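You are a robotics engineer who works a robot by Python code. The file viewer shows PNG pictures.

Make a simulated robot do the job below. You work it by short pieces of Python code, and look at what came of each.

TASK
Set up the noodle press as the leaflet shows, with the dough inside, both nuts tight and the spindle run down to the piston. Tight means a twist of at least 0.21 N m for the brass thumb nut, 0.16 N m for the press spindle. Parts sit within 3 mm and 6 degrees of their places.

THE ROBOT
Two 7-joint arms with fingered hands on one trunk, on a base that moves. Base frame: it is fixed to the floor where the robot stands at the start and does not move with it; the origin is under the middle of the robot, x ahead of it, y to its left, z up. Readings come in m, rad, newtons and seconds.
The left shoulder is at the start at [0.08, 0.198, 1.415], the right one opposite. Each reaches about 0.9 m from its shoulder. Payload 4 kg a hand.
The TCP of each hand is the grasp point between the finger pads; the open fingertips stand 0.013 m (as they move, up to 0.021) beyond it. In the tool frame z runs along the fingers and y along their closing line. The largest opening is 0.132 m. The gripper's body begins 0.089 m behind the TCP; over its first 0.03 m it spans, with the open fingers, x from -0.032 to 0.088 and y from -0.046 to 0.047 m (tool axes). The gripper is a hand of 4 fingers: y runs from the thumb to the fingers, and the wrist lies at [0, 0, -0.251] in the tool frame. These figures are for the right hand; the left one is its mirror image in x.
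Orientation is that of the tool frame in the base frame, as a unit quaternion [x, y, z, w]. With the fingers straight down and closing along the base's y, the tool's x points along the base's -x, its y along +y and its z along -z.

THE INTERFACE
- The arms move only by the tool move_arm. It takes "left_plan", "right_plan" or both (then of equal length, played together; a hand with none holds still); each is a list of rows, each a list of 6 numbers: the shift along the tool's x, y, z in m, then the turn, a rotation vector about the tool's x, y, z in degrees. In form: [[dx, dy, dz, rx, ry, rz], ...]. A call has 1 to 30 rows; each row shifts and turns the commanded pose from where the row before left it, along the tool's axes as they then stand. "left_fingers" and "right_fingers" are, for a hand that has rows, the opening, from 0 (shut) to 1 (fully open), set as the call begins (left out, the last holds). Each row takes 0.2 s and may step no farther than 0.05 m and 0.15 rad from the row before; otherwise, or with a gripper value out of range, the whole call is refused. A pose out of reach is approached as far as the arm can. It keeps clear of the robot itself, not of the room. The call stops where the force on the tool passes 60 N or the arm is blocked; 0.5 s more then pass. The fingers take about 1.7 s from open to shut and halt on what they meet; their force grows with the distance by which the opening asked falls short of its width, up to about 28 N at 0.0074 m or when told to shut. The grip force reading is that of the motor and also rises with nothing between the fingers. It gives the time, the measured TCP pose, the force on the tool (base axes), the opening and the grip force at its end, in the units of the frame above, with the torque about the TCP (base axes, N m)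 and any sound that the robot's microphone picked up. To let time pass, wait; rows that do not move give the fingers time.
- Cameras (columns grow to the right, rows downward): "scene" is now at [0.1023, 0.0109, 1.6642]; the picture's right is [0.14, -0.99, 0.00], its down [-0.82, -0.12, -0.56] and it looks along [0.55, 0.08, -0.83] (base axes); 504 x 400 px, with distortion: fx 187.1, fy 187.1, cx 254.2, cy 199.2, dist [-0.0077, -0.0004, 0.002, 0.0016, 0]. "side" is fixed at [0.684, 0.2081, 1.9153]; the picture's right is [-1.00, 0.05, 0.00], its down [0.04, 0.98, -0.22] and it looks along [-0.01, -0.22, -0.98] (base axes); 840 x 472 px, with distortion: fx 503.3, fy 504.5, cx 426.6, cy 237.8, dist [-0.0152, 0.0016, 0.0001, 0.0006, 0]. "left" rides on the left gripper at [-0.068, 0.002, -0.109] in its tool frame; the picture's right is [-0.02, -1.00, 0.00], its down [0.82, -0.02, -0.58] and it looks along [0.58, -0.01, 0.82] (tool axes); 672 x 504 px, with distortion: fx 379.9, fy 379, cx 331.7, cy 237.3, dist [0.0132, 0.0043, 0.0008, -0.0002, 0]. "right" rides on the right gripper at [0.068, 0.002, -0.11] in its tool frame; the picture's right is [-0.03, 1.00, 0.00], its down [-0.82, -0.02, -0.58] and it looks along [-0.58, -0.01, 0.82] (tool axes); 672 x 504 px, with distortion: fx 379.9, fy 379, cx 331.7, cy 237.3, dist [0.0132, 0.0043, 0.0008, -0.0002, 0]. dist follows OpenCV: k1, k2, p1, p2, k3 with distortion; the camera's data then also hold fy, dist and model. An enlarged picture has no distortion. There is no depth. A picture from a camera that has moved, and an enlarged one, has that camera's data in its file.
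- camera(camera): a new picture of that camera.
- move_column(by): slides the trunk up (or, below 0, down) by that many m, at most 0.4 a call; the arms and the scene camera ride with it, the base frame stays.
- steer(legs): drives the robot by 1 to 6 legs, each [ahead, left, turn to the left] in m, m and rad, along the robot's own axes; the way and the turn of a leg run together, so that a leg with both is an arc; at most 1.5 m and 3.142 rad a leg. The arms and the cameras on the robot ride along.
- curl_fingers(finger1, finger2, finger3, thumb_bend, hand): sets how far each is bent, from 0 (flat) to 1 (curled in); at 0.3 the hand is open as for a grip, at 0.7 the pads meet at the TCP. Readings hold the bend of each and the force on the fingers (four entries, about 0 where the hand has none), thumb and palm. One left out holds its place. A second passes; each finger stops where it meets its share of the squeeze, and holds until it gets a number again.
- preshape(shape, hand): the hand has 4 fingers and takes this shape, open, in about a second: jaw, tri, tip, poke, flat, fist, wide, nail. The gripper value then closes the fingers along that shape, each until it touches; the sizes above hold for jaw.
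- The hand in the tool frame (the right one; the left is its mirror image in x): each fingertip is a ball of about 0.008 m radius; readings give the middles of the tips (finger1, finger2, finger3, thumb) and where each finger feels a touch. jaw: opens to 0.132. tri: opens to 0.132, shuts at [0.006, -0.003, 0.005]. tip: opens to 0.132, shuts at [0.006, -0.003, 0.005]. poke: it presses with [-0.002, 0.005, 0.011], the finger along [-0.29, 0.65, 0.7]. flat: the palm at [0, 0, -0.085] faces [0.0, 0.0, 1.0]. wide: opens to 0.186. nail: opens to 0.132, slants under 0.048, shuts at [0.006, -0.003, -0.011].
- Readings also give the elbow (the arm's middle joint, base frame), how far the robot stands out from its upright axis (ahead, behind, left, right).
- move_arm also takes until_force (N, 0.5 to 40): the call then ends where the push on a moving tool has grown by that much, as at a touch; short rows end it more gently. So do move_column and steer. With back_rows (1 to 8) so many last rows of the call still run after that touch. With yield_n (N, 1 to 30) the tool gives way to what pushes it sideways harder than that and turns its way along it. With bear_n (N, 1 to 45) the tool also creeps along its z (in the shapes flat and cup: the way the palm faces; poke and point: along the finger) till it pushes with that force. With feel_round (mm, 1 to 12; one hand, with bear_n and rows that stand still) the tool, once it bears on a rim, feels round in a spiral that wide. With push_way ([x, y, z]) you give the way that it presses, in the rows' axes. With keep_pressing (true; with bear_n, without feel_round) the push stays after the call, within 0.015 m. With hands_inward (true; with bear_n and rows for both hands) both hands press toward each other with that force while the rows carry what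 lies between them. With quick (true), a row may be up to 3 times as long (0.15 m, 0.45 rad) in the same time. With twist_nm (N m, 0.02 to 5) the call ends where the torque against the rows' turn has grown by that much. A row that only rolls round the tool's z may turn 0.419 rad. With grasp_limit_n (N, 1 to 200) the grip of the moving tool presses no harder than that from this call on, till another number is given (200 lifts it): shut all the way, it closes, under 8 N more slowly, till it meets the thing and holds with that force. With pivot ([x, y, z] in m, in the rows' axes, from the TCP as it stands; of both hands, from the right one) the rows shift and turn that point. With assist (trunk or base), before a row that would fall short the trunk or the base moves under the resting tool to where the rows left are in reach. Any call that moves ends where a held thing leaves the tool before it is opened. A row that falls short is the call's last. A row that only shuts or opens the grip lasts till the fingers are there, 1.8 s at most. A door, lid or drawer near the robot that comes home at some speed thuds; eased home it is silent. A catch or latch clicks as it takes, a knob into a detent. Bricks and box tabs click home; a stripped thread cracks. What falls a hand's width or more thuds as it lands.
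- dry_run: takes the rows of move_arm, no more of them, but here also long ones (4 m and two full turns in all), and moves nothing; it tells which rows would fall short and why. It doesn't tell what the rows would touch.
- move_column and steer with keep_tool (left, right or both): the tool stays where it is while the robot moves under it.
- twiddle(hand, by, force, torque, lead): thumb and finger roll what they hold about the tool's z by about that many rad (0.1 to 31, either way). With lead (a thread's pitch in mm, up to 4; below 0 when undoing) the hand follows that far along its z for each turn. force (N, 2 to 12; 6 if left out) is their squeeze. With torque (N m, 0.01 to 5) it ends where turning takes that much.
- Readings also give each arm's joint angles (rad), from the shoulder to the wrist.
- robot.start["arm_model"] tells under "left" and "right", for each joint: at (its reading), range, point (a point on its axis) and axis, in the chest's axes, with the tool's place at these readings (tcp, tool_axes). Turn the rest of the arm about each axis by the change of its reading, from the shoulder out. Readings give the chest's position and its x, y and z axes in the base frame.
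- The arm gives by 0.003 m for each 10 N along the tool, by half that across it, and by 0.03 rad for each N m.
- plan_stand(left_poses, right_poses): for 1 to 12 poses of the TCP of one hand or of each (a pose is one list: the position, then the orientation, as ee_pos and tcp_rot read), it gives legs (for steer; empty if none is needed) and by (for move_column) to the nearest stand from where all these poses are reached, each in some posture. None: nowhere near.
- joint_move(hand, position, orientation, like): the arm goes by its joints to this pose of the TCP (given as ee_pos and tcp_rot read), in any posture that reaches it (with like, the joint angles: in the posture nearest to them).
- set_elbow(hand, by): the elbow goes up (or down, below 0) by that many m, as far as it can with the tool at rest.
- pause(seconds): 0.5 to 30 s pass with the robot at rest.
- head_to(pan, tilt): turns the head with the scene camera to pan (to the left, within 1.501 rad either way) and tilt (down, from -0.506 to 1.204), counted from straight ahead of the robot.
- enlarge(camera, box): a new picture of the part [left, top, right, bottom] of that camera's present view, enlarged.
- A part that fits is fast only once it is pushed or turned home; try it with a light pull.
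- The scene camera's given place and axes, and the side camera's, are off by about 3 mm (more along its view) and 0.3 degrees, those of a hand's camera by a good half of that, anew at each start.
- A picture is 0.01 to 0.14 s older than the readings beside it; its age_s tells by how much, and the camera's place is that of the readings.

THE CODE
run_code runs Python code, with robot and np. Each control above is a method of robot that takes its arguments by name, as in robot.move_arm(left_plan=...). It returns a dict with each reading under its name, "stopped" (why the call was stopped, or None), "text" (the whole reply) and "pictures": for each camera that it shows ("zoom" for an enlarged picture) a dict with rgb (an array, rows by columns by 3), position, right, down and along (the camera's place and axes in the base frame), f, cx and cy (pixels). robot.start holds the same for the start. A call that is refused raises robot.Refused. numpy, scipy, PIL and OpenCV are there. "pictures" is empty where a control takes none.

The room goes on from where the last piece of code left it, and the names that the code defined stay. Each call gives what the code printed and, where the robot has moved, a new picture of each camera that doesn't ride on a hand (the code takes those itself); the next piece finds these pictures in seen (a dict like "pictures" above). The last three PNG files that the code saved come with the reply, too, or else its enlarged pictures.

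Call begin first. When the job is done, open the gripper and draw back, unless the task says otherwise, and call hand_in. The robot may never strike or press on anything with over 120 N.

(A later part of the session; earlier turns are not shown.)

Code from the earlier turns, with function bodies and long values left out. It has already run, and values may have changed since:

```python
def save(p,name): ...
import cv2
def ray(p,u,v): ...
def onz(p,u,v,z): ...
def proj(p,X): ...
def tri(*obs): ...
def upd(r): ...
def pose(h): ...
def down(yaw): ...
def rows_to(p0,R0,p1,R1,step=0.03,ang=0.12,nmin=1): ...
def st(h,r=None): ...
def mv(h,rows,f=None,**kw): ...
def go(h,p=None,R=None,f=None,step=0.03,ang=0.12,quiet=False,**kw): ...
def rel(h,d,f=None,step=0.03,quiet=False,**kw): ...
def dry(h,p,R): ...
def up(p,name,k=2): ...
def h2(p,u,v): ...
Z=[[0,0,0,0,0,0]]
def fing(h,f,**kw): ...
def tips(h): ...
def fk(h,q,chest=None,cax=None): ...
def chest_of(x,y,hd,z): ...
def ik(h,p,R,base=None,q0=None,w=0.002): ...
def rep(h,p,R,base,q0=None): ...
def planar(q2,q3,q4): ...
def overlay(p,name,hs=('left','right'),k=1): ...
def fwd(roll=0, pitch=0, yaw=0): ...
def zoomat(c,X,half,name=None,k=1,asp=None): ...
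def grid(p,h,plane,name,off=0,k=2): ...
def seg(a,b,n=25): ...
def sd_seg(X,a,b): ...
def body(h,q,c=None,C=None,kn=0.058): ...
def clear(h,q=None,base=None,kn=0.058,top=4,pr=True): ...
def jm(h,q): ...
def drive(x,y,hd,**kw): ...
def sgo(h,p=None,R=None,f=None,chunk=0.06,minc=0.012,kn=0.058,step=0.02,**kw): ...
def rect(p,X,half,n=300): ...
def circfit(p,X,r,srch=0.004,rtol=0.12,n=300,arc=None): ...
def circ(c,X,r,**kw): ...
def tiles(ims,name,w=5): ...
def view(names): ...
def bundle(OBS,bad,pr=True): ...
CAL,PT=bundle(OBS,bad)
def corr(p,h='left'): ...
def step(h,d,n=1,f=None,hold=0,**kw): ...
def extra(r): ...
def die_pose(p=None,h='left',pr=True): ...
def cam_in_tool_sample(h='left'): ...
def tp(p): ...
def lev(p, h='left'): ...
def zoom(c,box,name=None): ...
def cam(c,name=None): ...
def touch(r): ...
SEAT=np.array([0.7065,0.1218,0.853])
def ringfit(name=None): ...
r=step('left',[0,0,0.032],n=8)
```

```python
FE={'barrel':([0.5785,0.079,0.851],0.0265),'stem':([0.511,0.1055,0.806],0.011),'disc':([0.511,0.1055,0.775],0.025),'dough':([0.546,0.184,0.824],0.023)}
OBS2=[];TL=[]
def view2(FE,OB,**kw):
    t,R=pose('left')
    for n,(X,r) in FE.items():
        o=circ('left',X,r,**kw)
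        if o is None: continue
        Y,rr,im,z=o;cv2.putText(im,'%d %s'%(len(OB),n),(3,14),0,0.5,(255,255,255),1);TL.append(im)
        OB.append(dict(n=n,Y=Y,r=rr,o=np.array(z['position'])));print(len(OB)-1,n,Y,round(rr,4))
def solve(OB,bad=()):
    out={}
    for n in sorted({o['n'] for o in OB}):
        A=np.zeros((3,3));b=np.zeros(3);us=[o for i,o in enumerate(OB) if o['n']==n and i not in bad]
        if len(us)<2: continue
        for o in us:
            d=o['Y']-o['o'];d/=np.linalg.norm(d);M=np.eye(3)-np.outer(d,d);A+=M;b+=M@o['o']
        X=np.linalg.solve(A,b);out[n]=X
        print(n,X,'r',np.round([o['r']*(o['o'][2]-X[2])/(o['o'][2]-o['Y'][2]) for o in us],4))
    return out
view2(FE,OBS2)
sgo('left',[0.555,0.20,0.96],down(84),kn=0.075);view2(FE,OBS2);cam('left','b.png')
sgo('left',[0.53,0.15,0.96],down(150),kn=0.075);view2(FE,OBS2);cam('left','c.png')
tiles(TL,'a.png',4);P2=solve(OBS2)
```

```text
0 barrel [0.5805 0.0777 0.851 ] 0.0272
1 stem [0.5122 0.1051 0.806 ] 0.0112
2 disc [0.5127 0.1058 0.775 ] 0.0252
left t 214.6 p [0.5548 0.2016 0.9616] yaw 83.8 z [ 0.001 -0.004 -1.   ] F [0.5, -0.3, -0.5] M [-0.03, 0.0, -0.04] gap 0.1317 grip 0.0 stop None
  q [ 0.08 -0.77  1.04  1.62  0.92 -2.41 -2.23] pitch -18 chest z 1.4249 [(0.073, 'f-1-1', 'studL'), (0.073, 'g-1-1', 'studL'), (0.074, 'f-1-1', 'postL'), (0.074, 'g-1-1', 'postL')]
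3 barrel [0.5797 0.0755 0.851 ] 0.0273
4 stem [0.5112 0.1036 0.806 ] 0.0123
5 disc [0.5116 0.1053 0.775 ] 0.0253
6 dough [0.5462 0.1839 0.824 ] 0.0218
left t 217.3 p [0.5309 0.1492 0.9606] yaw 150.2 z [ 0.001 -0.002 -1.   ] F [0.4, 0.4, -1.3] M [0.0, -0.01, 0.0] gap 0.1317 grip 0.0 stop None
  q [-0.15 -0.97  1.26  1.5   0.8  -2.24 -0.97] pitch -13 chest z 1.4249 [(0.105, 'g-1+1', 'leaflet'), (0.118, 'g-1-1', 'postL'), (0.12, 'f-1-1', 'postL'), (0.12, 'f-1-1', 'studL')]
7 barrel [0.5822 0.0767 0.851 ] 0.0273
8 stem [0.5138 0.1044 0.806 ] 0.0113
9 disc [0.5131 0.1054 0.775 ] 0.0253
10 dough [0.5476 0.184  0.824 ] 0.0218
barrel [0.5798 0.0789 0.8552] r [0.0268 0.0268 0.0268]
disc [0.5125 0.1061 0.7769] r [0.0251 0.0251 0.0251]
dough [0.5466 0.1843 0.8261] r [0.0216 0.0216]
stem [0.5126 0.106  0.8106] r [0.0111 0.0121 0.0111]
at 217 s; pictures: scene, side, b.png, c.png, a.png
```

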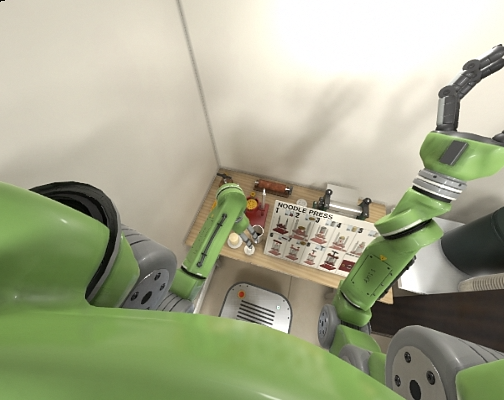

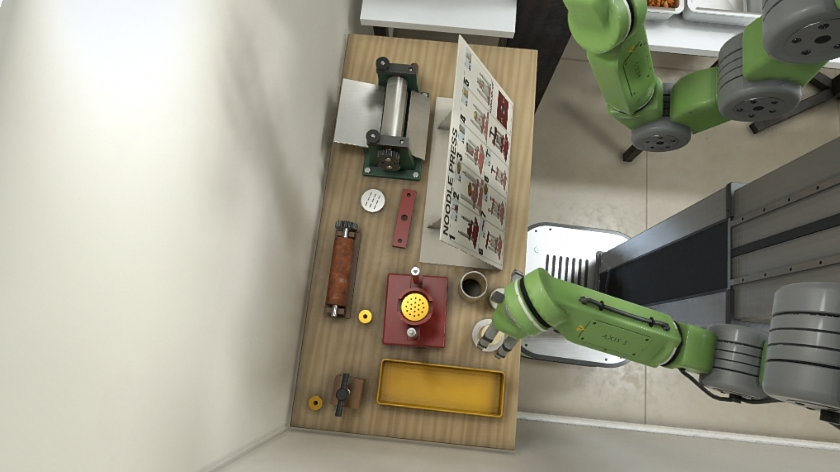

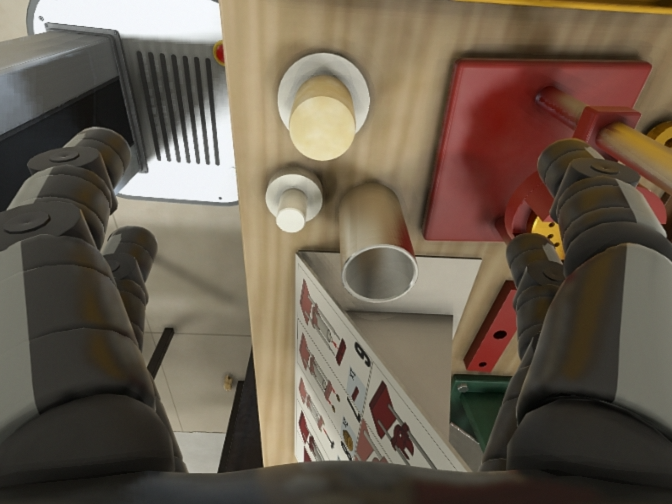

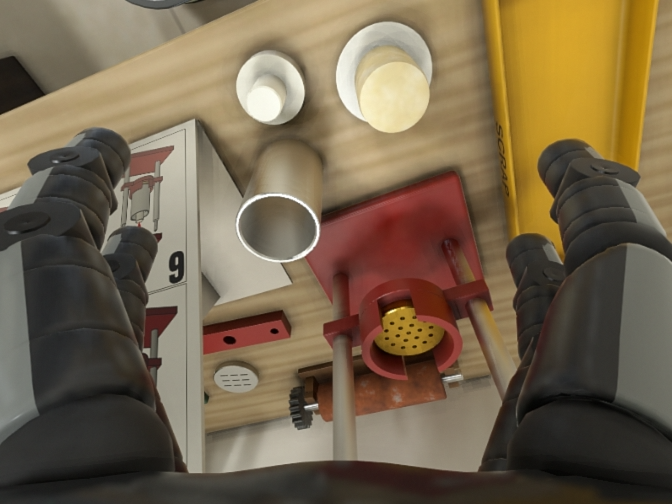

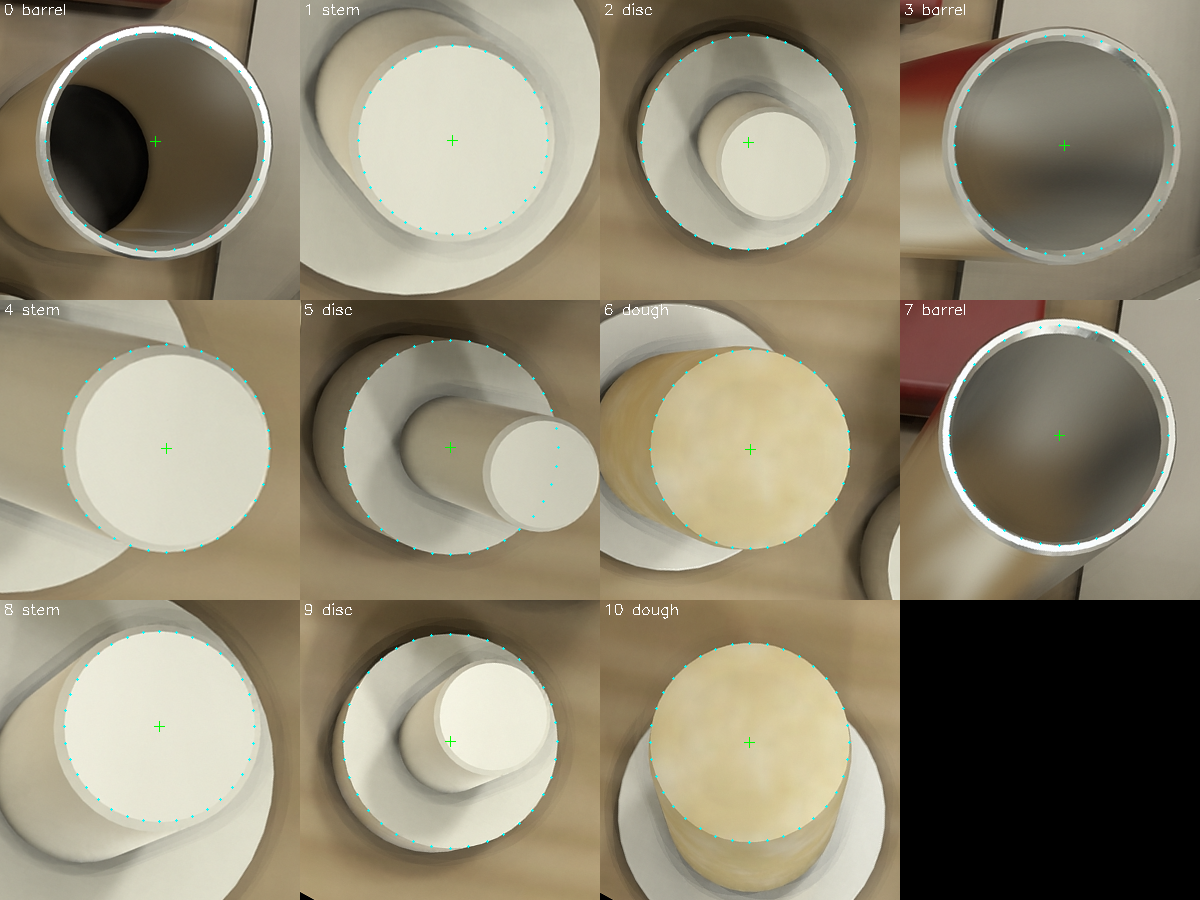

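```python
BAR=P2['barrel'].copy();BAR[2]=0.8545
sgo('left',[BAR[0],BAR[1]+0.01,0.93],down(92),f=0.56,kn=0.064)
sgo('left',[BAR[0],BAR[1],0.885],down(92),kn=0.064,step=0.01,minc=0.006)
o=circ('left',BAR,0.0268,rtol=0.03);t,R=pose('left');print(o[:2],o[0]-t)
d=o[0]-t
r=step('left',[d[0],d[1],0.838-t[2]],n=10,until_force=4);clear('left',kn=0.064);touch(r)
o=circ('left',BAR,0.0268,rtol=0.03);t,R=pose('left');print(o[:2],o[0]-t)
cam('left','a.png')
```

```text
left t 220.3 p [0.5776 0.0869 0.9304] yaw 92.1 z [ 0.001 -0.004 -1.   ] F [0.0, -0.8, 0.0] M [0.05, -0.01, -0.01] gap 0.0745 grip 0.1 stop None
  q [-0.28 -0.61  1.05  1.34  0.8  -2.23 -1.85] pitch -13 chest z 1.4249 [(0.043, 'f-1-1', 'leaflet'), (0.043, 'f-1-1', 'postR'), (0.043, 'g-1-1', 'postR'), (0.044, 'g-1-1', 'leaflet')]
left t 221.6 p [0.5815 0.0797 0.8842] yaw 92.3 z [ 0.001 -0.004 -1.   ] F [-0.8, -0.4, 0.0] M [0.0, 0.05, -0.01] gap 0.0745 grip 0.2 stop None
  q [-0.3  -0.52  0.92  1.28  0.7  -2.06 -1.93] pitch -6 chest z 1.4249 [(0.033, 'f-1-1', 'leaflet'), (0.034, 'box', 'leaflet'), (0.036, 'palm', 'leaflet'), (0.038, 'f-1-1', 'postR')]
(array([0.5797, 0.0783, 0.8545]), np.float64(0.027048150830331817)) [-0.0018 -0.0014 -0.0297]
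left t 224.0 p [0.5789 0.0796 0.8378] yaw 92.3 z [ 0.001 -0.004 -1.   ] F [0.3, -1.4, 0.6] M [0.01, -0.01, -0.02] gap 0.0745 grip 0.0 stop None
  q [-0.3  -0.46  0.8   1.22  0.61 -1.9  -2.01] pitch 0 chest z 1.4248 [(0.015, 'box', 'leaflet'), (0.025, 'palm', 'leaflet'), (0.03, 'f-1-1', 'leaflet'), (0.031, 'g-1+1', 'leaflet')]
[]
(array([0.5817, 0.0806, 0.8545]), np.float64(0.02686490550375621)) [0.0028 0.001  0.0167]
at 224 s; pictures: scene, side, a.png
```

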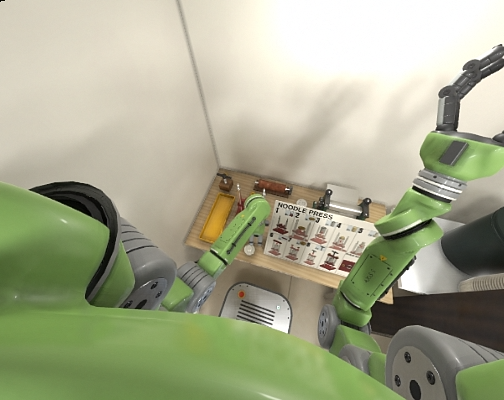

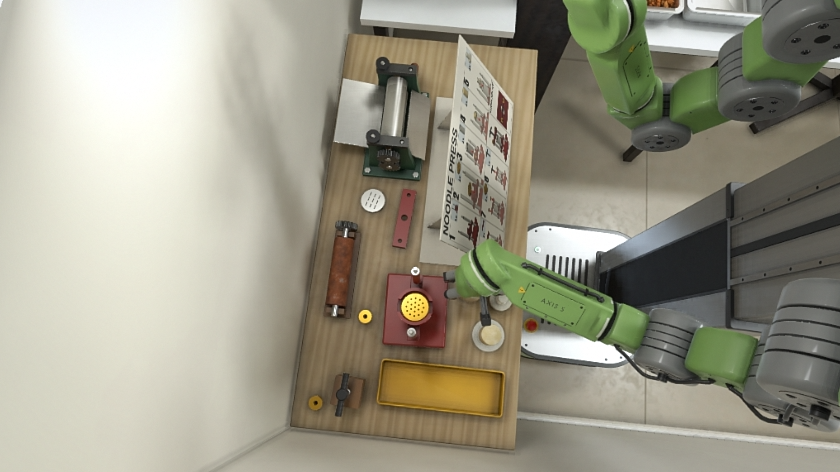

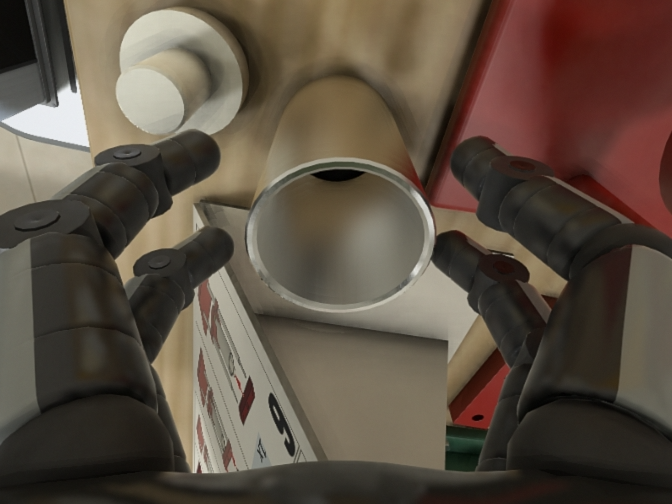

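```python
step('left',[0.0022,0.0005,0],hold=2)
r=mv('left',Z,0.0,grasp_limit_n=14);st('left');tips('left');touch(r)
r=step('left',[0,0,0.01],n=4,hold=3);tips('left')
r=step('left',[0,0.005,0.03],n=4,hold=3);touch(r)
def barrel_top():
    t,R=pose('left');o=circ('left',t+R.apply([0,0,-0.0167]),0.0268,rtol=0.04);k=0.0268/o[1];c=o[3]['position'];X=c+(o[0]-c)*k
    print('barrel top',X,'in tool',R.inv().apply(X-t));return X
barrel_top();cam('left','a.png');zoomat('scene',[0.58,0.08,0.83],0.12,'b.png',2)
```

```text
left t 224.7 p [0.5808 0.0791 0.8369] yaw 92.3 z [ 0.001 -0.004 -1.   ] F [0.3, 0.4, 0.3] M [-0.02, 0.01, 0.04] gap 0.0745 grip 0.2 stop None
left t 226.4 p [0.5808 0.0791 0.8364] yaw 92.3 z [ 0.001 -0.004 -1.   ] F [0.4, -0.2, -0.1] M [0.01, -0.01, -0.05] gap 0.0405 grip 13.9 stop None
jaw gap 0.0405 bend [0.58, 0.57, 0.58, 0.58] tips [[-0.0181, 0.0287, 0.0045], [0.0178, 0.0292, 0.005], [0.0184, -0.0285, 0.0052], [-0.0188, -0.0286, 0.005]] ff [10.4, 10.5, 9.7, 0.0, 11.0, 0.0]
['left_touch: [[-0.0155, 0.0237, 0.0049], [0.0167, 0.024, 0.0055], [0.0148, -0.0244, 0.0051], [-0.016, -0.0227, 0.0046]]']
left t 228.0 p [0.5799 0.0795 0.848 ] yaw 92.3 z [ 0.001 -0.004 -1.   ] F [0.8, 0.0, -4.4] M [0.02, 0.03, -0.02] gap 0.0404 grip 14.6 stop None
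jaw gap 0.0404 bend [0.58, 0.58, 0.58, 0.58] tips [[-0.0183, 0.0279, 0.0051], [0.0178, 0.0292, 0.005], [0.0184, -0.0285, 0.0052], [-0.0187, -0.027, 0.0049]] ff [12.5, 12.2, 11.2, 0.1, 12.9, 0.0]
left t 229.5 p [0.5812 0.0846 0.8789] yaw 92.3 z [ 0.001 -0.004 -1.   ] F [0.8, 0.3, -5.2] M [0.01, -0.04, 0.0] gap 0.0404 grip 14.2 stop None
['left_touch: [[-0.0154, 0.0234, 0.0054], [0.0152, 0.0239, 0.0051], [0.015, -0.0243, 0.005], [-0.0158, -0.0226, 0.0053]]']
barrel top [0.5822 0.0874 0.8983] in tool [-0.0027 -0.0011 -0.0195]
at 230 s; pictures: scene, side, a.png, b.png
```

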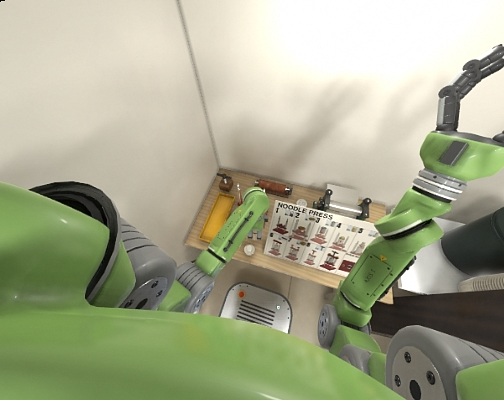

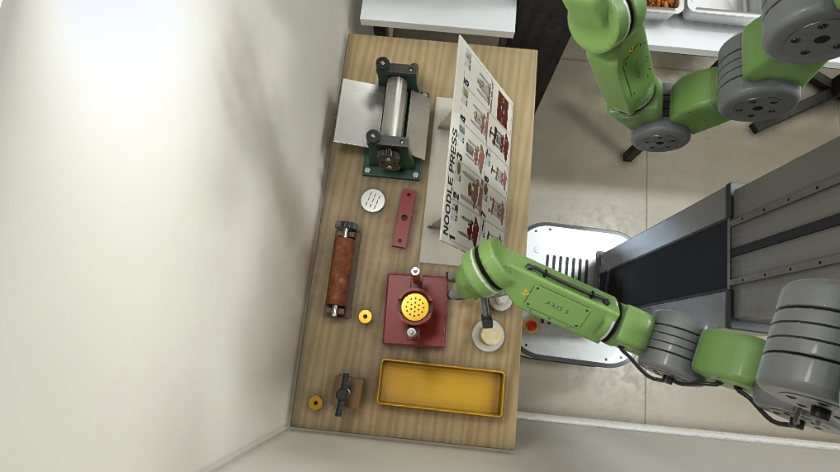

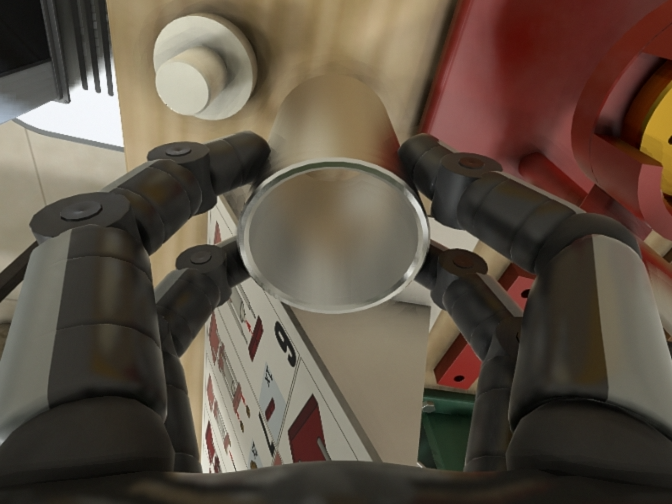

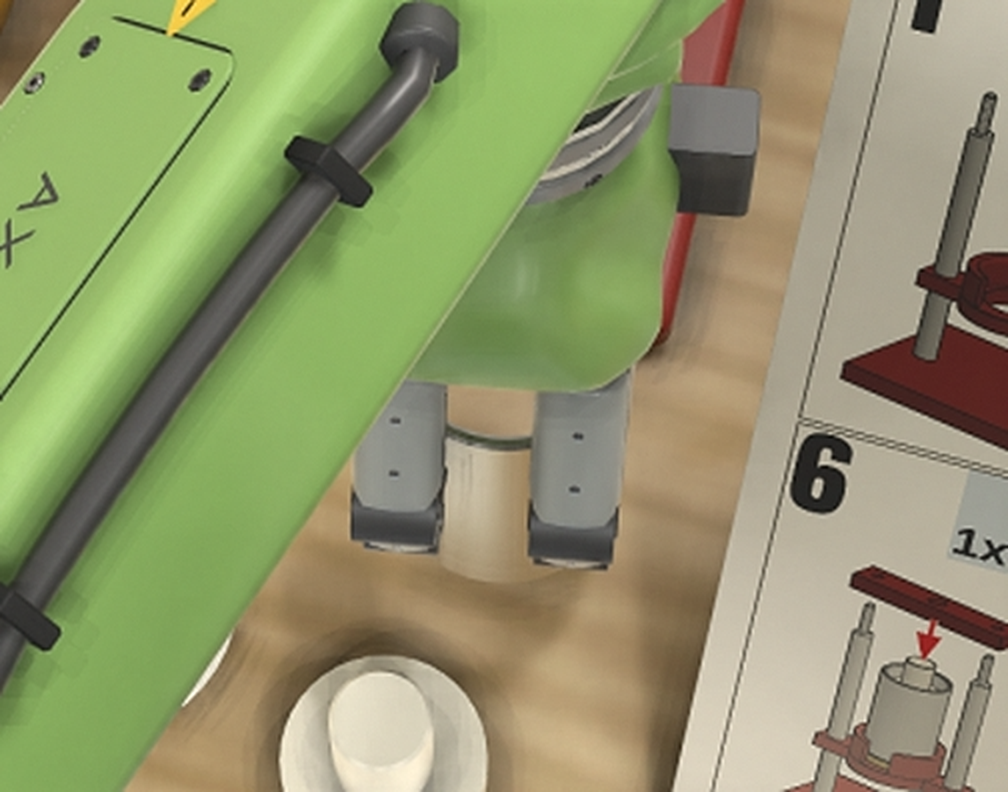

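```python
fw=np.array([np.cos(np.radians(-6.3)),np.sin(np.radians(-6.3)),0]);lf=np.array([-fw[1],fw[0],0])
def at(a,b,z): X=SEAT+fw*a+lf*b;X[2]=z;return X
sgo('left',[0.58,0.125,0.93],down(88),kn=0.06,step=0.012)
sgo('left',at(-0.11,0,0.98),down(83.7),kn=0.06,step=0.012)
sgo('left',at(0,0,0.975),down(83.7),kn=0.06,step=0.008,minc=0.006,until_force=4)
ringfit('a.png');barrel_top();up(zoom('left',[180,0,500,240]),'b.png')
```

```text
left t 231.7 p [0.5813 0.1274 0.9316] yaw 88.1 z [ 0.     0.006 -1.   ] F [-0.1, 0.1, -4.3] M [0.01, -0.01, -0.01] gap 0.0406 grip 13.7 stop None
  q [-0.17 -0.64  1.05  1.38  0.8  -2.26 -2.02] pitch -13 chest z 1.425 [(0.056, 'f-1-1', 'postR'), (0.056, 'g-1-1', 'postR'), (0.06, 'f-1-1', 'studR'), (0.06, 'g-1-1', 'studR')]
left t 233.2 p [0.5959 0.1324 0.9789] yaw 83.8 z [-0.001 -0.001 -1.   ] F [0.5, -0.9, -4.2] M [0.02, 0.04, 0.0] gap 0.0406 grip 14.2 stop None
  q [-0.13 -0.65  1.2   1.34  0.94 -2.44 -2.  ] pitch -19 chest z 1.425 [(0.052, 'f-1-1', 'studR'), (0.052, 'g-1-1', 'studR'), (0.054, 'f+1-1', 'studL'), (0.054, 'g+1-1', 'studL')]
left t 238.6 p [0.7058 0.1225 0.9733] yaw 83.7 z [ 0.004  0.001 -1.   ] F [0.4, 0.6, -3.7] M [-0.02, -0.02, 0.0] gap 0.0406 grip 14.0 stop None
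  q [-0.08 -0.16  1.    1.03  0.89 -2.37 -2.11] pitch -17 chest z 1.4229 [(0.045, 'box', 'studR'), (0.046, 'g+1-1', 'postL'), (0.048, 'g+1+1', 'postL'), (0.048, 'g-1-1', 'postR')]
ring [0.7064 0.1213 0.881 ] 0.0383 ring-tcp [ 0.0006 -0.0012]
barrel top [0.7067 0.1254 0.9921] in tool [-0.003  -0.0007 -0.0188]
at 239 s; pictures: scene, side, a.png, b.png
```

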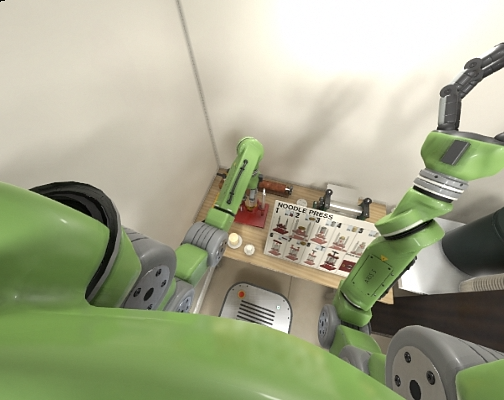

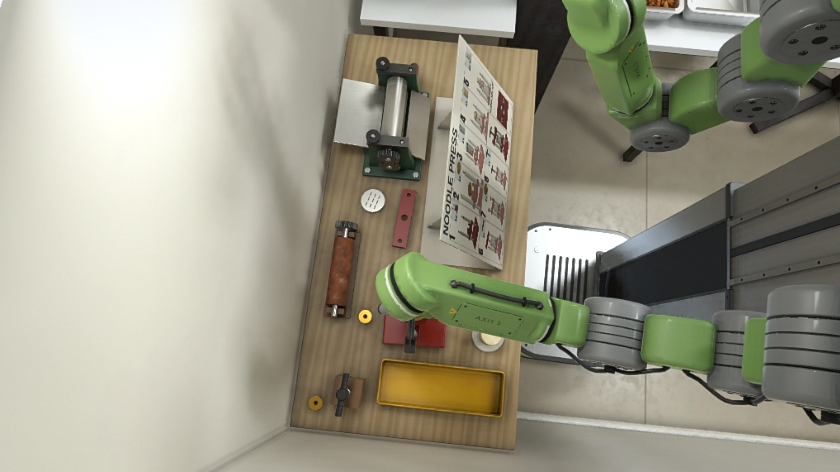

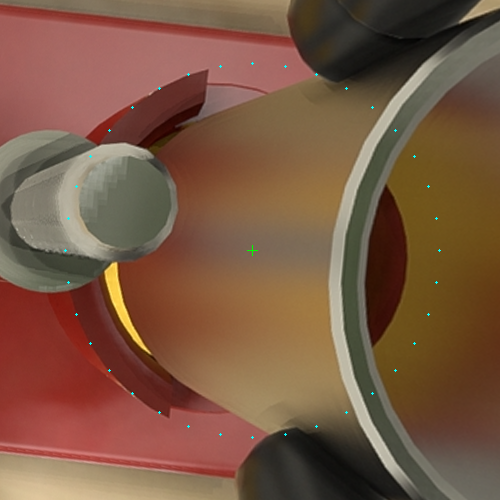

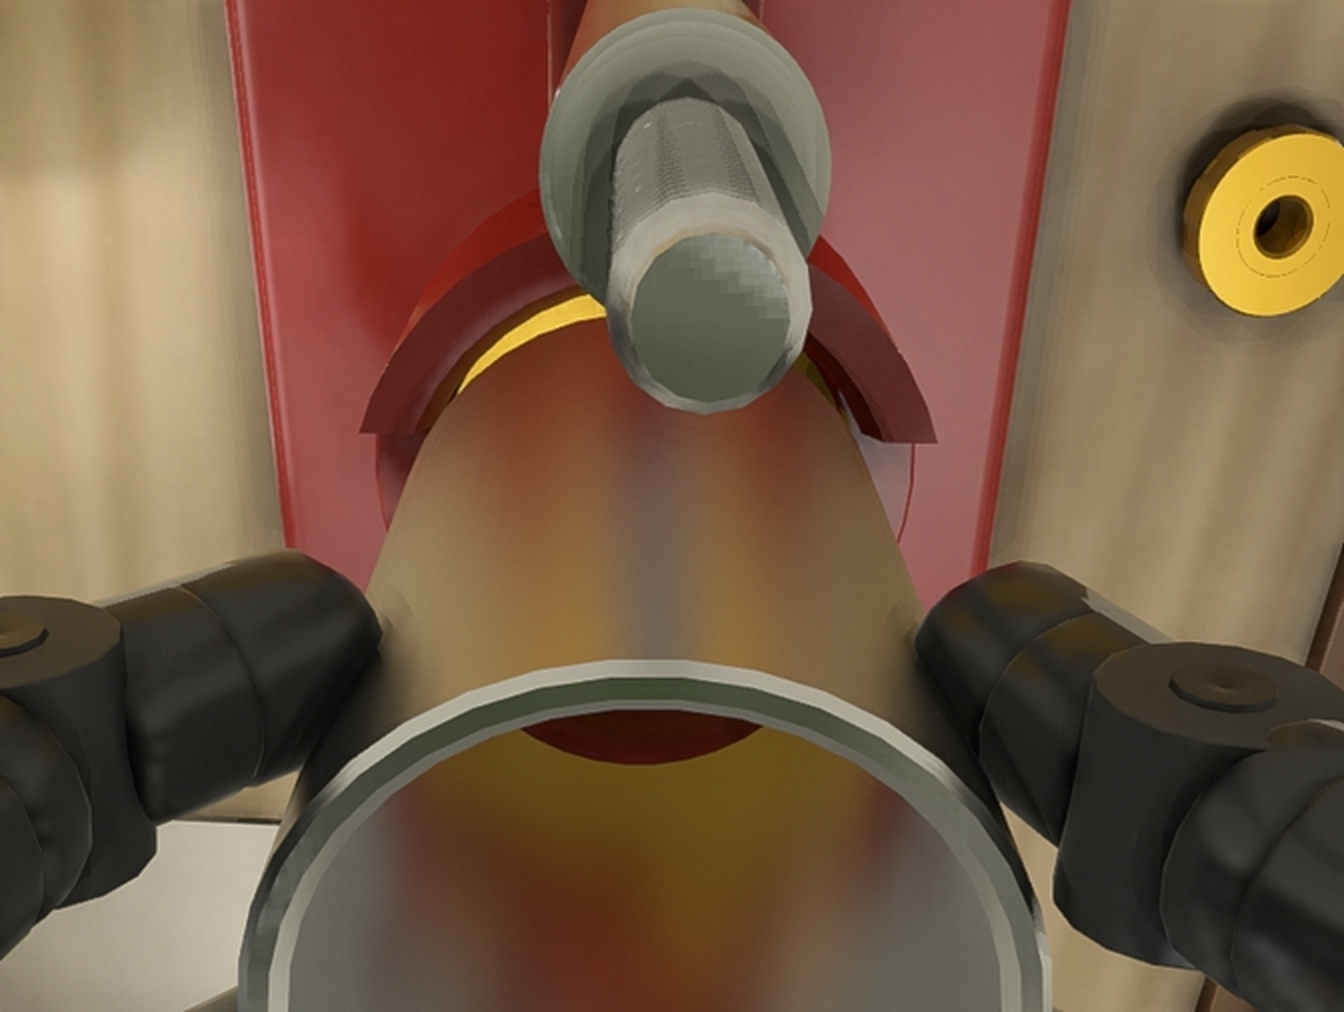

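```python
t,R=pose('left');o=circ('left',t+R.apply([0,0,0.0765]),0.029,arc=[(20,50),(95,140)],rtol=0.005,srch=0.003,n=500);print(o[:2],o[0]-t);save(o[2],'a.png')
rg=ringfit();d=rg-o[0];print('need',d)
d=np.clip(d,-0.002,0.002)
r=step('left',[d[0],d[1],-0.008],n=4,hold=1)
r=step('left',[0,0,-0.03],n=20,until_force=5);extra(r)
r=upd(robot.pause(seconds=0.6));st('left');ringfit()
up(zoom('left',[180,0,500,240]),'b.png')
```

```text
(array([0.7056, 0.1233, 0.8968]), np.float64(0.02905636046341362)) [-0.0002  0.0008 -0.0765]
ring [0.7064 0.1213 0.881 ] 0.0383 ring-tcp [ 0.0006 -0.0012]
need [ 0.0008 -0.0021 -0.0158]
left t 240.1 p [0.7063 0.1204 0.9651] yaw 83.8 z [ 0.004  0.001 -1.   ] F [0.0, -0.4, -4.0] M [0.0, 0.0, 0.01] gap 0.0406 grip 13.3 stop None
left t 244.2 p [0.7079 0.1186 0.9437] yaw 83.7 z [ 0.004  0.001 -1.   ] F [0.0, 0.5, -2.0] M [0.06, 0.06, -0.04] gap 0.0409 grip 13.7 stop stopped in row 18 (left hand): the force on the tool changed by as much as was asked; the commanded pose now lies on the row's line, as far along as the tool got
   > left joints allow a turn about the tool's z of: [0.873, -5.411]
   > stopped in row 18 (left hand): the force on the tool changed by as much as was asked; the commanded pose now lies on the row's line, as far along as the tool got
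left t 244.8 p [0.7063 0.1197 0.9442] yaw 83.8 z [ 0.004  0.001 -1.   ] F [0.3, -0.7, -2.7] M [0.02, 0.02, -0.03] gap 0.0409 grip 14.2 stop None
ring [0.7048 0.12   0.881 ] 0.0375 ring-tcp [-0.0015  0.0003]
at 245 s; pictures: scene, side, a.png, b.png
```

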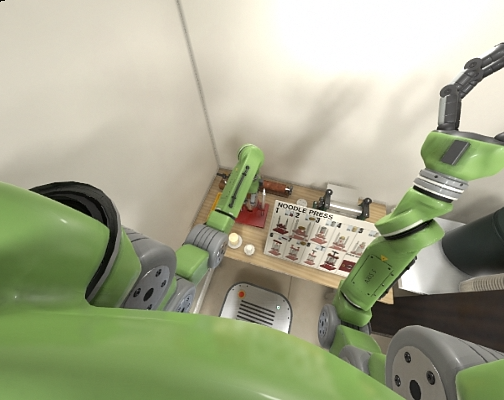

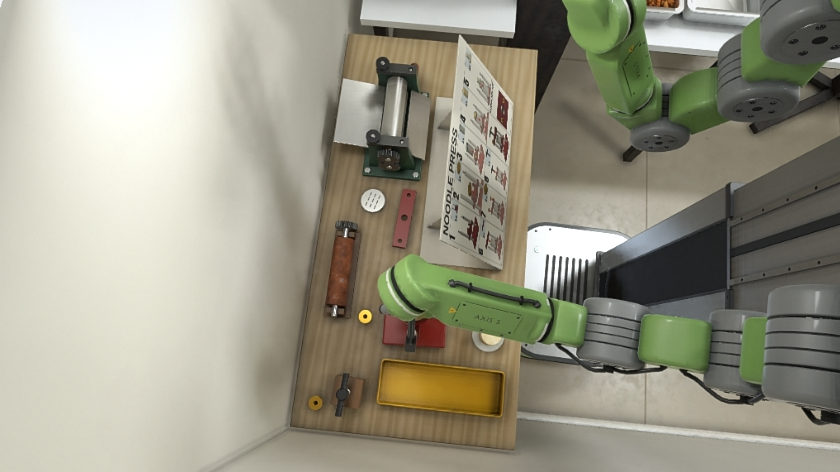

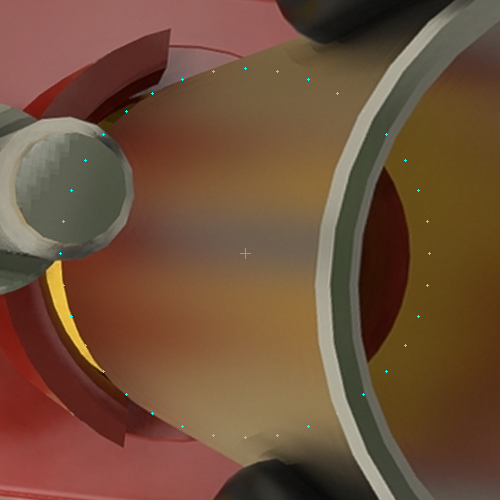

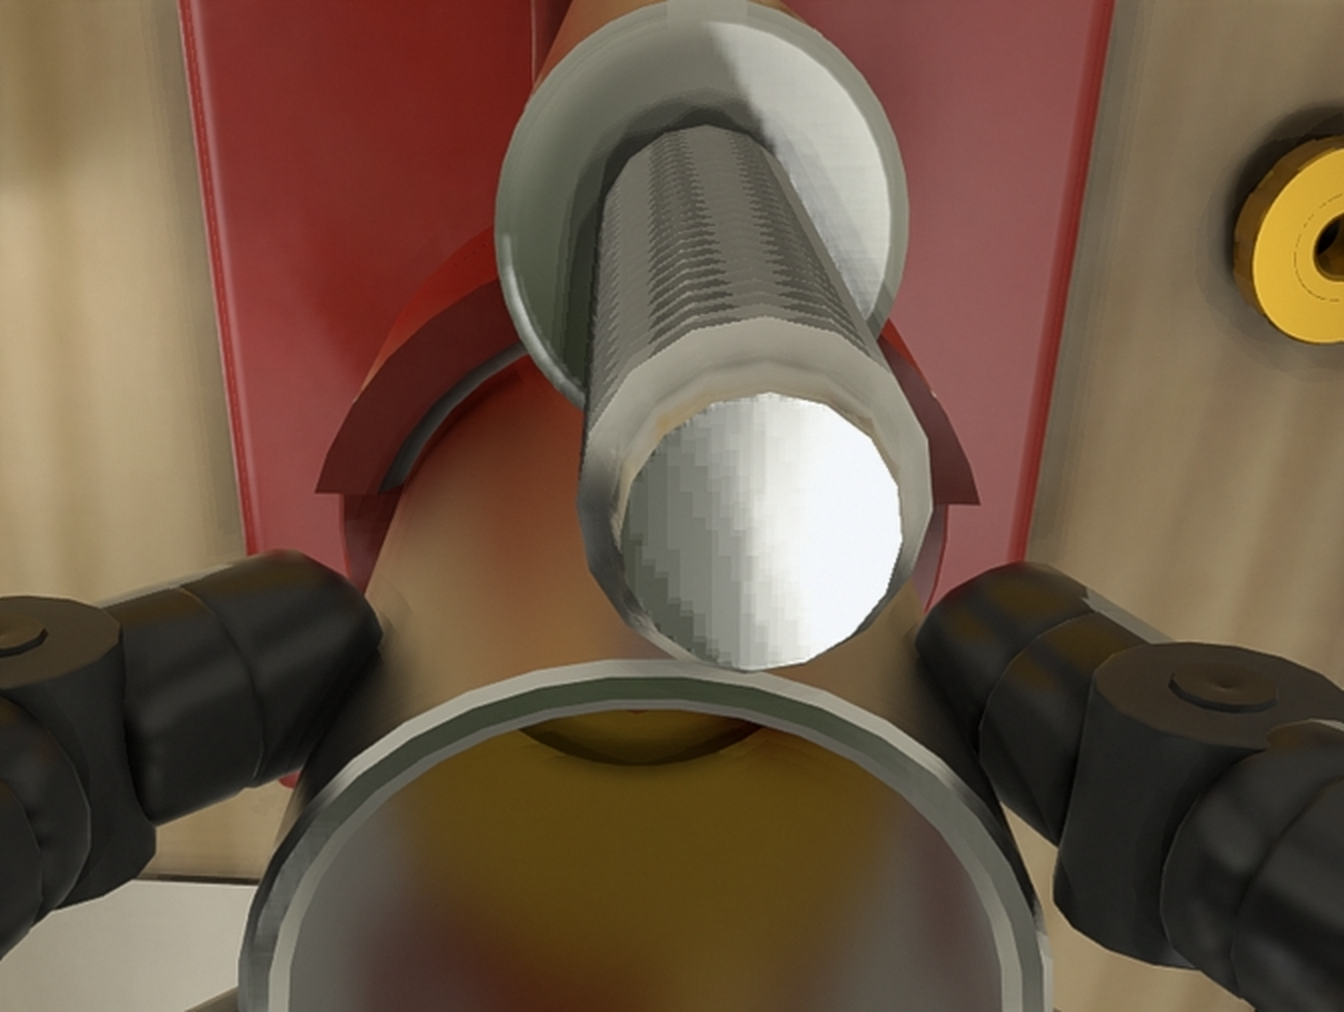

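```python
r=step('left',[0,0.0005,-0.0012],hold=3)
r=mv('left',Z*2,0.56);st('left');tips('left')
r=step('left',[0,0,0.05],n=8)
sgo('left',at(0,0,1.045),down(83.7),kn=0.065)
sgo('left',at(0.03,0,1.05),down(150),kn=0.065)
def stand_check(top=True,zt=0.9595):
    global TL
    TL=[];out={}
    for n,X,r_,kw in (('studL',PT['studL'],0.003,{}),('studR',PT['studR'],0.003,{}),('barrel',at(0,0,zt),0.0268,dict(rtol=0.02))):
        o=circ('left',X,r_,**kw)
        if o: out[n]=o[0];TL.append(o[2]);print(n,o[0],round(o[1],4))
    if len(out)==3: print('barrel - mid of studs',out['barrel']-(out['studL']+out['studR'])/2)
    tiles(TL,'a.png');return out
stand_check();cam('left','b.png')
```

```text
left t 246.2 p [0.7064 0.1196 0.9441] yaw 83.7 z [ 0.004  0.001 -1.   ] F [-0.4, 0.6, -1.5] M [-0.01, 0.01, 0.02] gap 0.0409 grip 13.7 stop None
left t 247.8 p [0.7055 0.1211 0.942 ] yaw 83.8 z [ 0.004  0.001 -1.   ] F [0.2, 0.4, 0.1] M [0.02, 0.02, -0.02] gap 0.0732 grip 0.0 stop None
jaw gap 0.0732 bend [0.48, 0.48, 0.48, 0.48] tips [[-0.0182, 0.0454, 0.0043], [0.0178, 0.0444, 0.0054], [0.0178, -0.0443, 0.0052], [-0.0192, -0.0453, 0.005]] ff [0.1, 0.0, 0.0, 0.1, 0.0, 0.1]
left t 249.8 p [0.7071 0.1196 0.9922] yaw 83.7 z [ 0.004 -0.002 -1.   ] F [0.6, 0.0, 0.2] M [0.0, 0.0, -0.01] gap 0.0732 grip 0.0 stop None
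left t 250.9 p [0.7063 0.1215 1.0459] yaw 83.8 z [-0.003  0.    -1.   ] F [-0.1, -0.1, -0.1] M [0.0, 0.03, -0.01] gap 0.0732 grip 0.0 stop None
  q [-0.08 -0.2   1.28  0.9   1.07 -2.61 -1.93] pitch -23 chest z 1.4231 [(0.07, 'g+1-1', 'studL'), (0.071, 'g+1+1', 'studL'), (0.071, 'g-1-1', 'studR'), (0.072, 'g-1+1', 'studR')]
left t 253.8 p [0.735  0.1177 1.0495] yaw 150.1 z [ 0.001  0.002 -1.   ] F [0.2, 0.4, 0.5] M [0.01, 0.01, 0.0] gap 0.0732 grip 0.0 stop None
  q [-0.07 -0.11  1.4   0.59  0.9  -2.39 -0.94] pitch -17 chest z 1.4231 [(0.04, 'g+1+1', 'studR'), (0.042, 'g-1+1', 'studR'), (0.049, 'g+1-1', 'studL'), (0.067, 'g+1+1', 'postR')]
studL [0.7115 0.1775 1.0197] 0.0032
studR [0.7001 0.0624 1.0201] 0.0025
barrel [0.7042 0.1224 0.9595] 0.0276
barrel - mid of studs [-0.0017  0.0024 -0.0604]
at 254 s; pictures: scene, side, a.png, b.png
```

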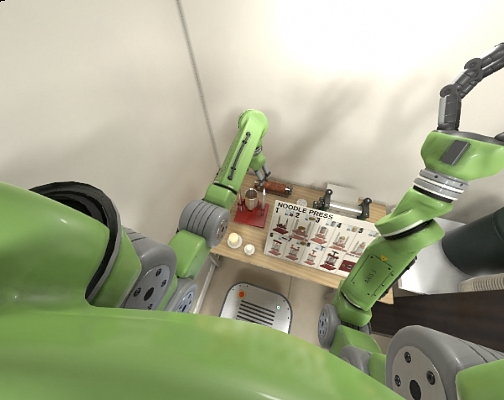

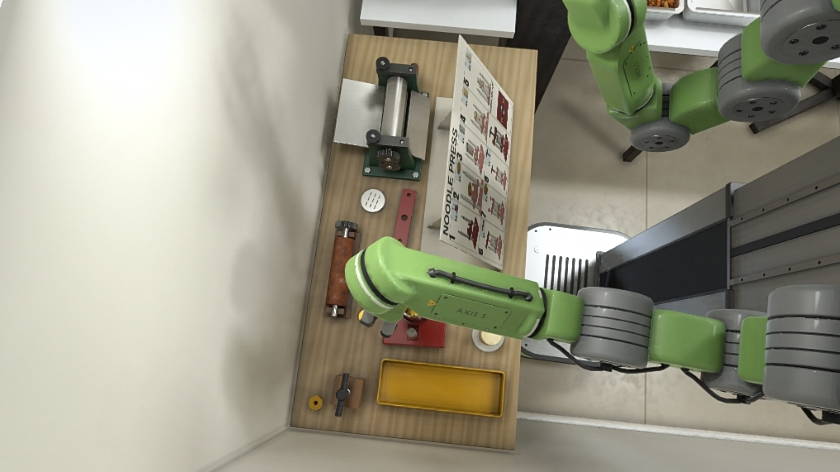

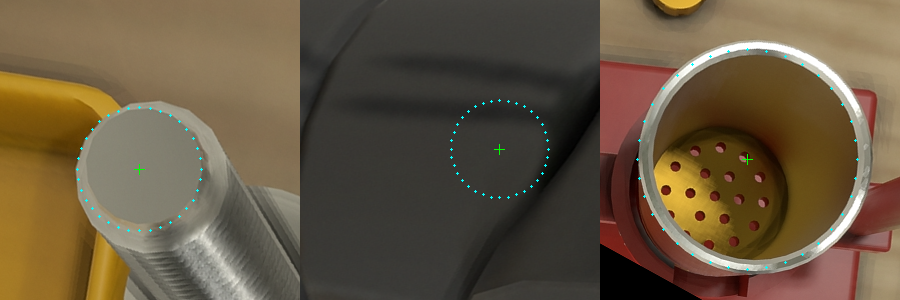

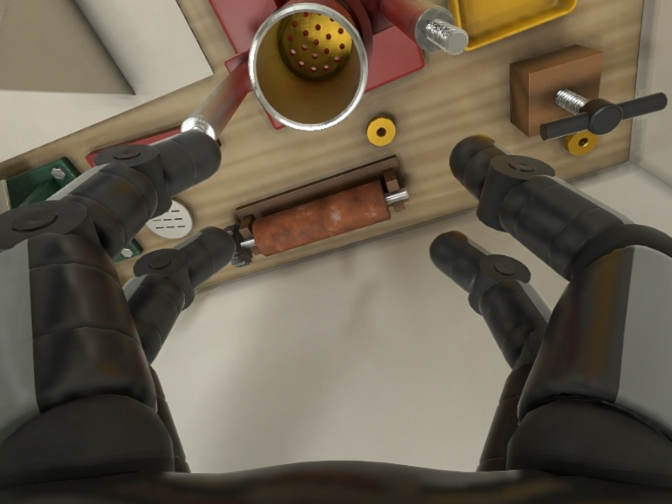

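```python
sgo('left',[0.60,0.19,1.05],down(100),kn=0.065)
DG=P2['dough'].copy();DG[2]=0.8255
sgo('left',[DG[0],DG[1],0.87],down(84),kn=0.06,f=0.45)
o=circ('left',DG,0.0216,rtol=0.03);t,R=pose('left');print(o[:2],o[0]-t)
def side_check(items,name='a.png'):
    TL=[];out={}
    for n,X,r_,kw in items:
        o=circ('side',X,r_,**kw);out[n]=o[0];TL.append(o[2]);print(n,o[0],round(o[1],4))
    tiles(TL,name);return out
s=side_check([('L',[0.711,0.1745,0.985],0.008,{}),('R',[0.699,0.0625,0.985],0.008,{}),('b',[0.705,0.1185,0.9595],0.0285,dict(rtol=0.03,n=300))])
print('barrel - mid',s['b']-(s['L']+s['R'])/2)
zoom('side',[375,262,465,345],'b.png')
```

```text
left t 257.5 p [0.6009 0.1905 1.0511] yaw 100.0 z [-0.005  0.004 -1.   ] F [0.2, -0.5, -0.3] M [-0.02, -0.05, -0.01] gap 0.0732 grip 0.2 stop None
  q [ 0.05 -0.79  1.55  1.28  1.21 -2.77 -1.63] pitch -27 chest z 1.4148 [(0.063, 'g-1-1', 'studL'), (0.077, 'g+1-1', 'studL'), (0.084, 'g-1-1', 'postL'), (0.088, 'f-1-1', 'studL')]
left t 261.9 p [0.5447 0.184  0.8679] yaw 83.8 z [-0.003 -0.003 -1.   ] F [-0.5, -0.5, 0.7] M [0.07, -0.05, 0.0] gap 0.0592 grip 0.1 stop None
  q [ 0.   -0.72  0.86  1.52  0.69 -2.05 -2.39] pitch -5 chest z 1.416 [(0.091, 'f+1-1', 'postL'), (0.091, 'g+1-1', 'postL'), (0.095, 'f-1-1', 'postL'), (0.095, 'g-1-1', 'postL')]
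(array([0.5468, 0.1845, 0.8255]), np.float64(0.021561141118978455)) [ 0.0021  0.0005 -0.0424]
L [0.7106 0.1771 0.985 ] 0.008
R [0.6983 0.0655 0.985 ] 0.0077
b [0.704  0.1205 0.9595] 0.0284
barrel - mid [-0.0005 -0.0008 -0.0255]
at 262 s; pictures: scene, side, a.png, b.png
```

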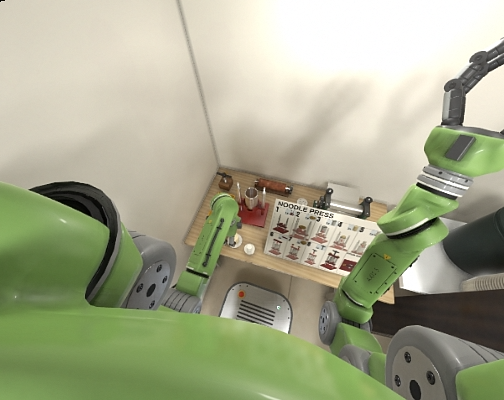

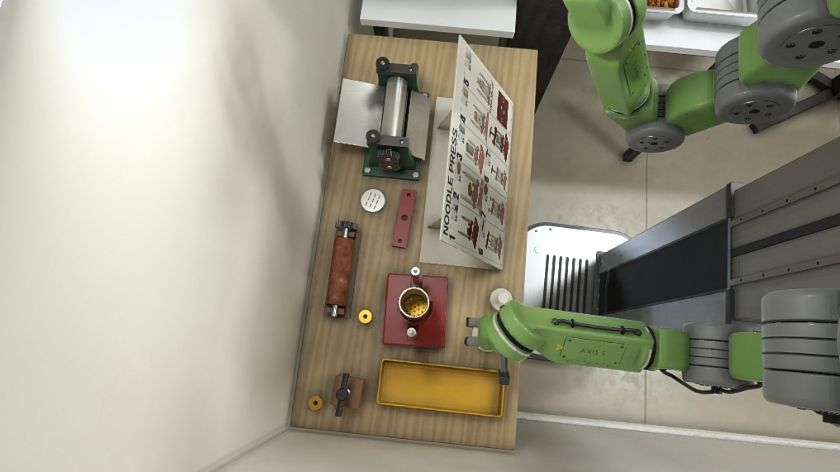

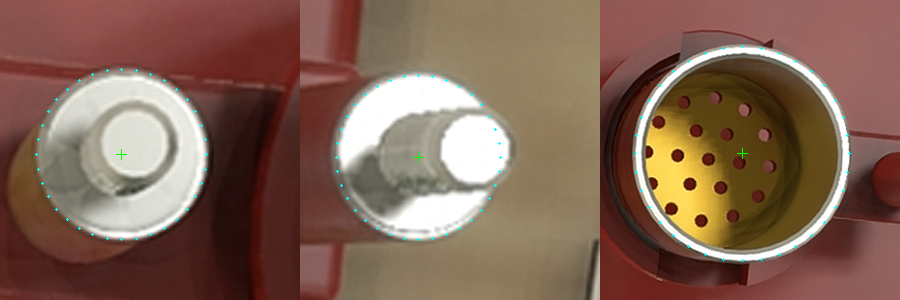

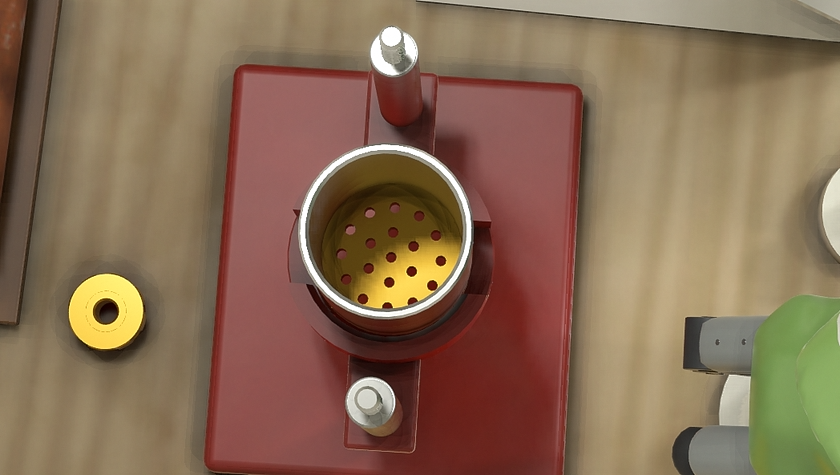

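```python
t,R=pose('left');o=circ('left',DG,0.0216,rtol=0.03);d=o[0]-t
r=step('left',[d[0],d[1],0.8235-t[2]],n=10,until_force=4)
o=circ('left',DG,0.0216,rtol=0.03);t,R=pose('left');d=o[0]-t;print(o[:2],d)
if np.linalg.norm(d[:2])>0.001: step('left',[d[0],d[1],0],hold=2)
r=mv('left',Z,0.0,grasp_limit_n=7);st('left');tips('left');touch(r)
r=step('left',[0,0,0.008],n=4,hold=3);tips('left');touch(r)
r=step('left',[0,0,0.03],n=4,hold=2)
t,R=pose('left');o=circ('left',t+[0,0,0.002],0.0216,rtol=0.03);print(o[:2],o[0]-t)
cam('left','a.png')
```

```text
left t 264.3 p [0.5466 0.1847 0.8246] yaw 83.8 z [-0.003  0.    -1.   ] F [0.1, -0.9, 0.2] M [0.0, 0.03, 0.01] gap 0.0592 grip 0.1 stop None
(array([0.5466, 0.184 , 0.8255]), np.float64(0.021653805276545875)) [ 0.     -0.0007  0.0009]
left t 266.0 p [0.5465 0.1844 0.8247] yaw 83.8 z [-0.003  0.    -1.   ] F [0.1, -0.7, -0.4] M [0.01, -0.03, 0.06] gap 0.0239 grip 5.8 stop None
jaw gap 0.0239 bend [0.63, 0.62, 0.62, 0.63] tips [[-0.0178, 0.0204, 0.0053], [0.0181, 0.021, 0.005], [0.0179, -0.0211, 0.005], [-0.0191, -0.019, 0.0052]] ff [2.9, 3.3, 3.1, 0.0, 3.3, 0.0]
['left_touch: [[-0.0148, 0.0159, 0.0053], [0.015, 0.016, 0.0053], [0.014, -0.0168, 0.0053], [-0.0135, -0.0146, 0.0058]]']
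left t 267.6 p [0.5471 0.1839 0.8327] yaw 83.8 z [-0.003  0.    -1.   ] F [0.3, 0.4, -0.9] M [-0.03, -0.01, 0.01] gap 0.0242 grip 7.3 stop None
jaw gap 0.0242 bend [0.63, 0.62, 0.63, 0.63] tips [[-0.0184, 0.0199, 0.0052], [0.0181, 0.021, 0.005], [0.018, -0.0206, 0.0052], [-0.0187, -0.0183, 0.0046]] ff [5.4, 6.7, 6.5, 0.0, 6.1, 0.0]
['left_touch: [[-0.0143, 0.0165, 0.0048], [0.0146, 0.0169, 0.0055], [0.0152, -0.0161, 0.0047], [-0.0145, -0.014, 0.0049]]']
left t 269.0 p [0.5469 0.1845 0.8645] yaw 83.8 z [-0.001 -0.001 -1.   ] F [0.3, -1.0, -0.5] M [0.02, 0.0, -0.01] gap 0.0242 grip 6.6 stop None
(array([0.5461, 0.1845, 0.8665]), np.float64(0.021469827730197476)) [-0.0008 -0.      0.002 ]
at 269 s; pictures: scene, side, a.png
```

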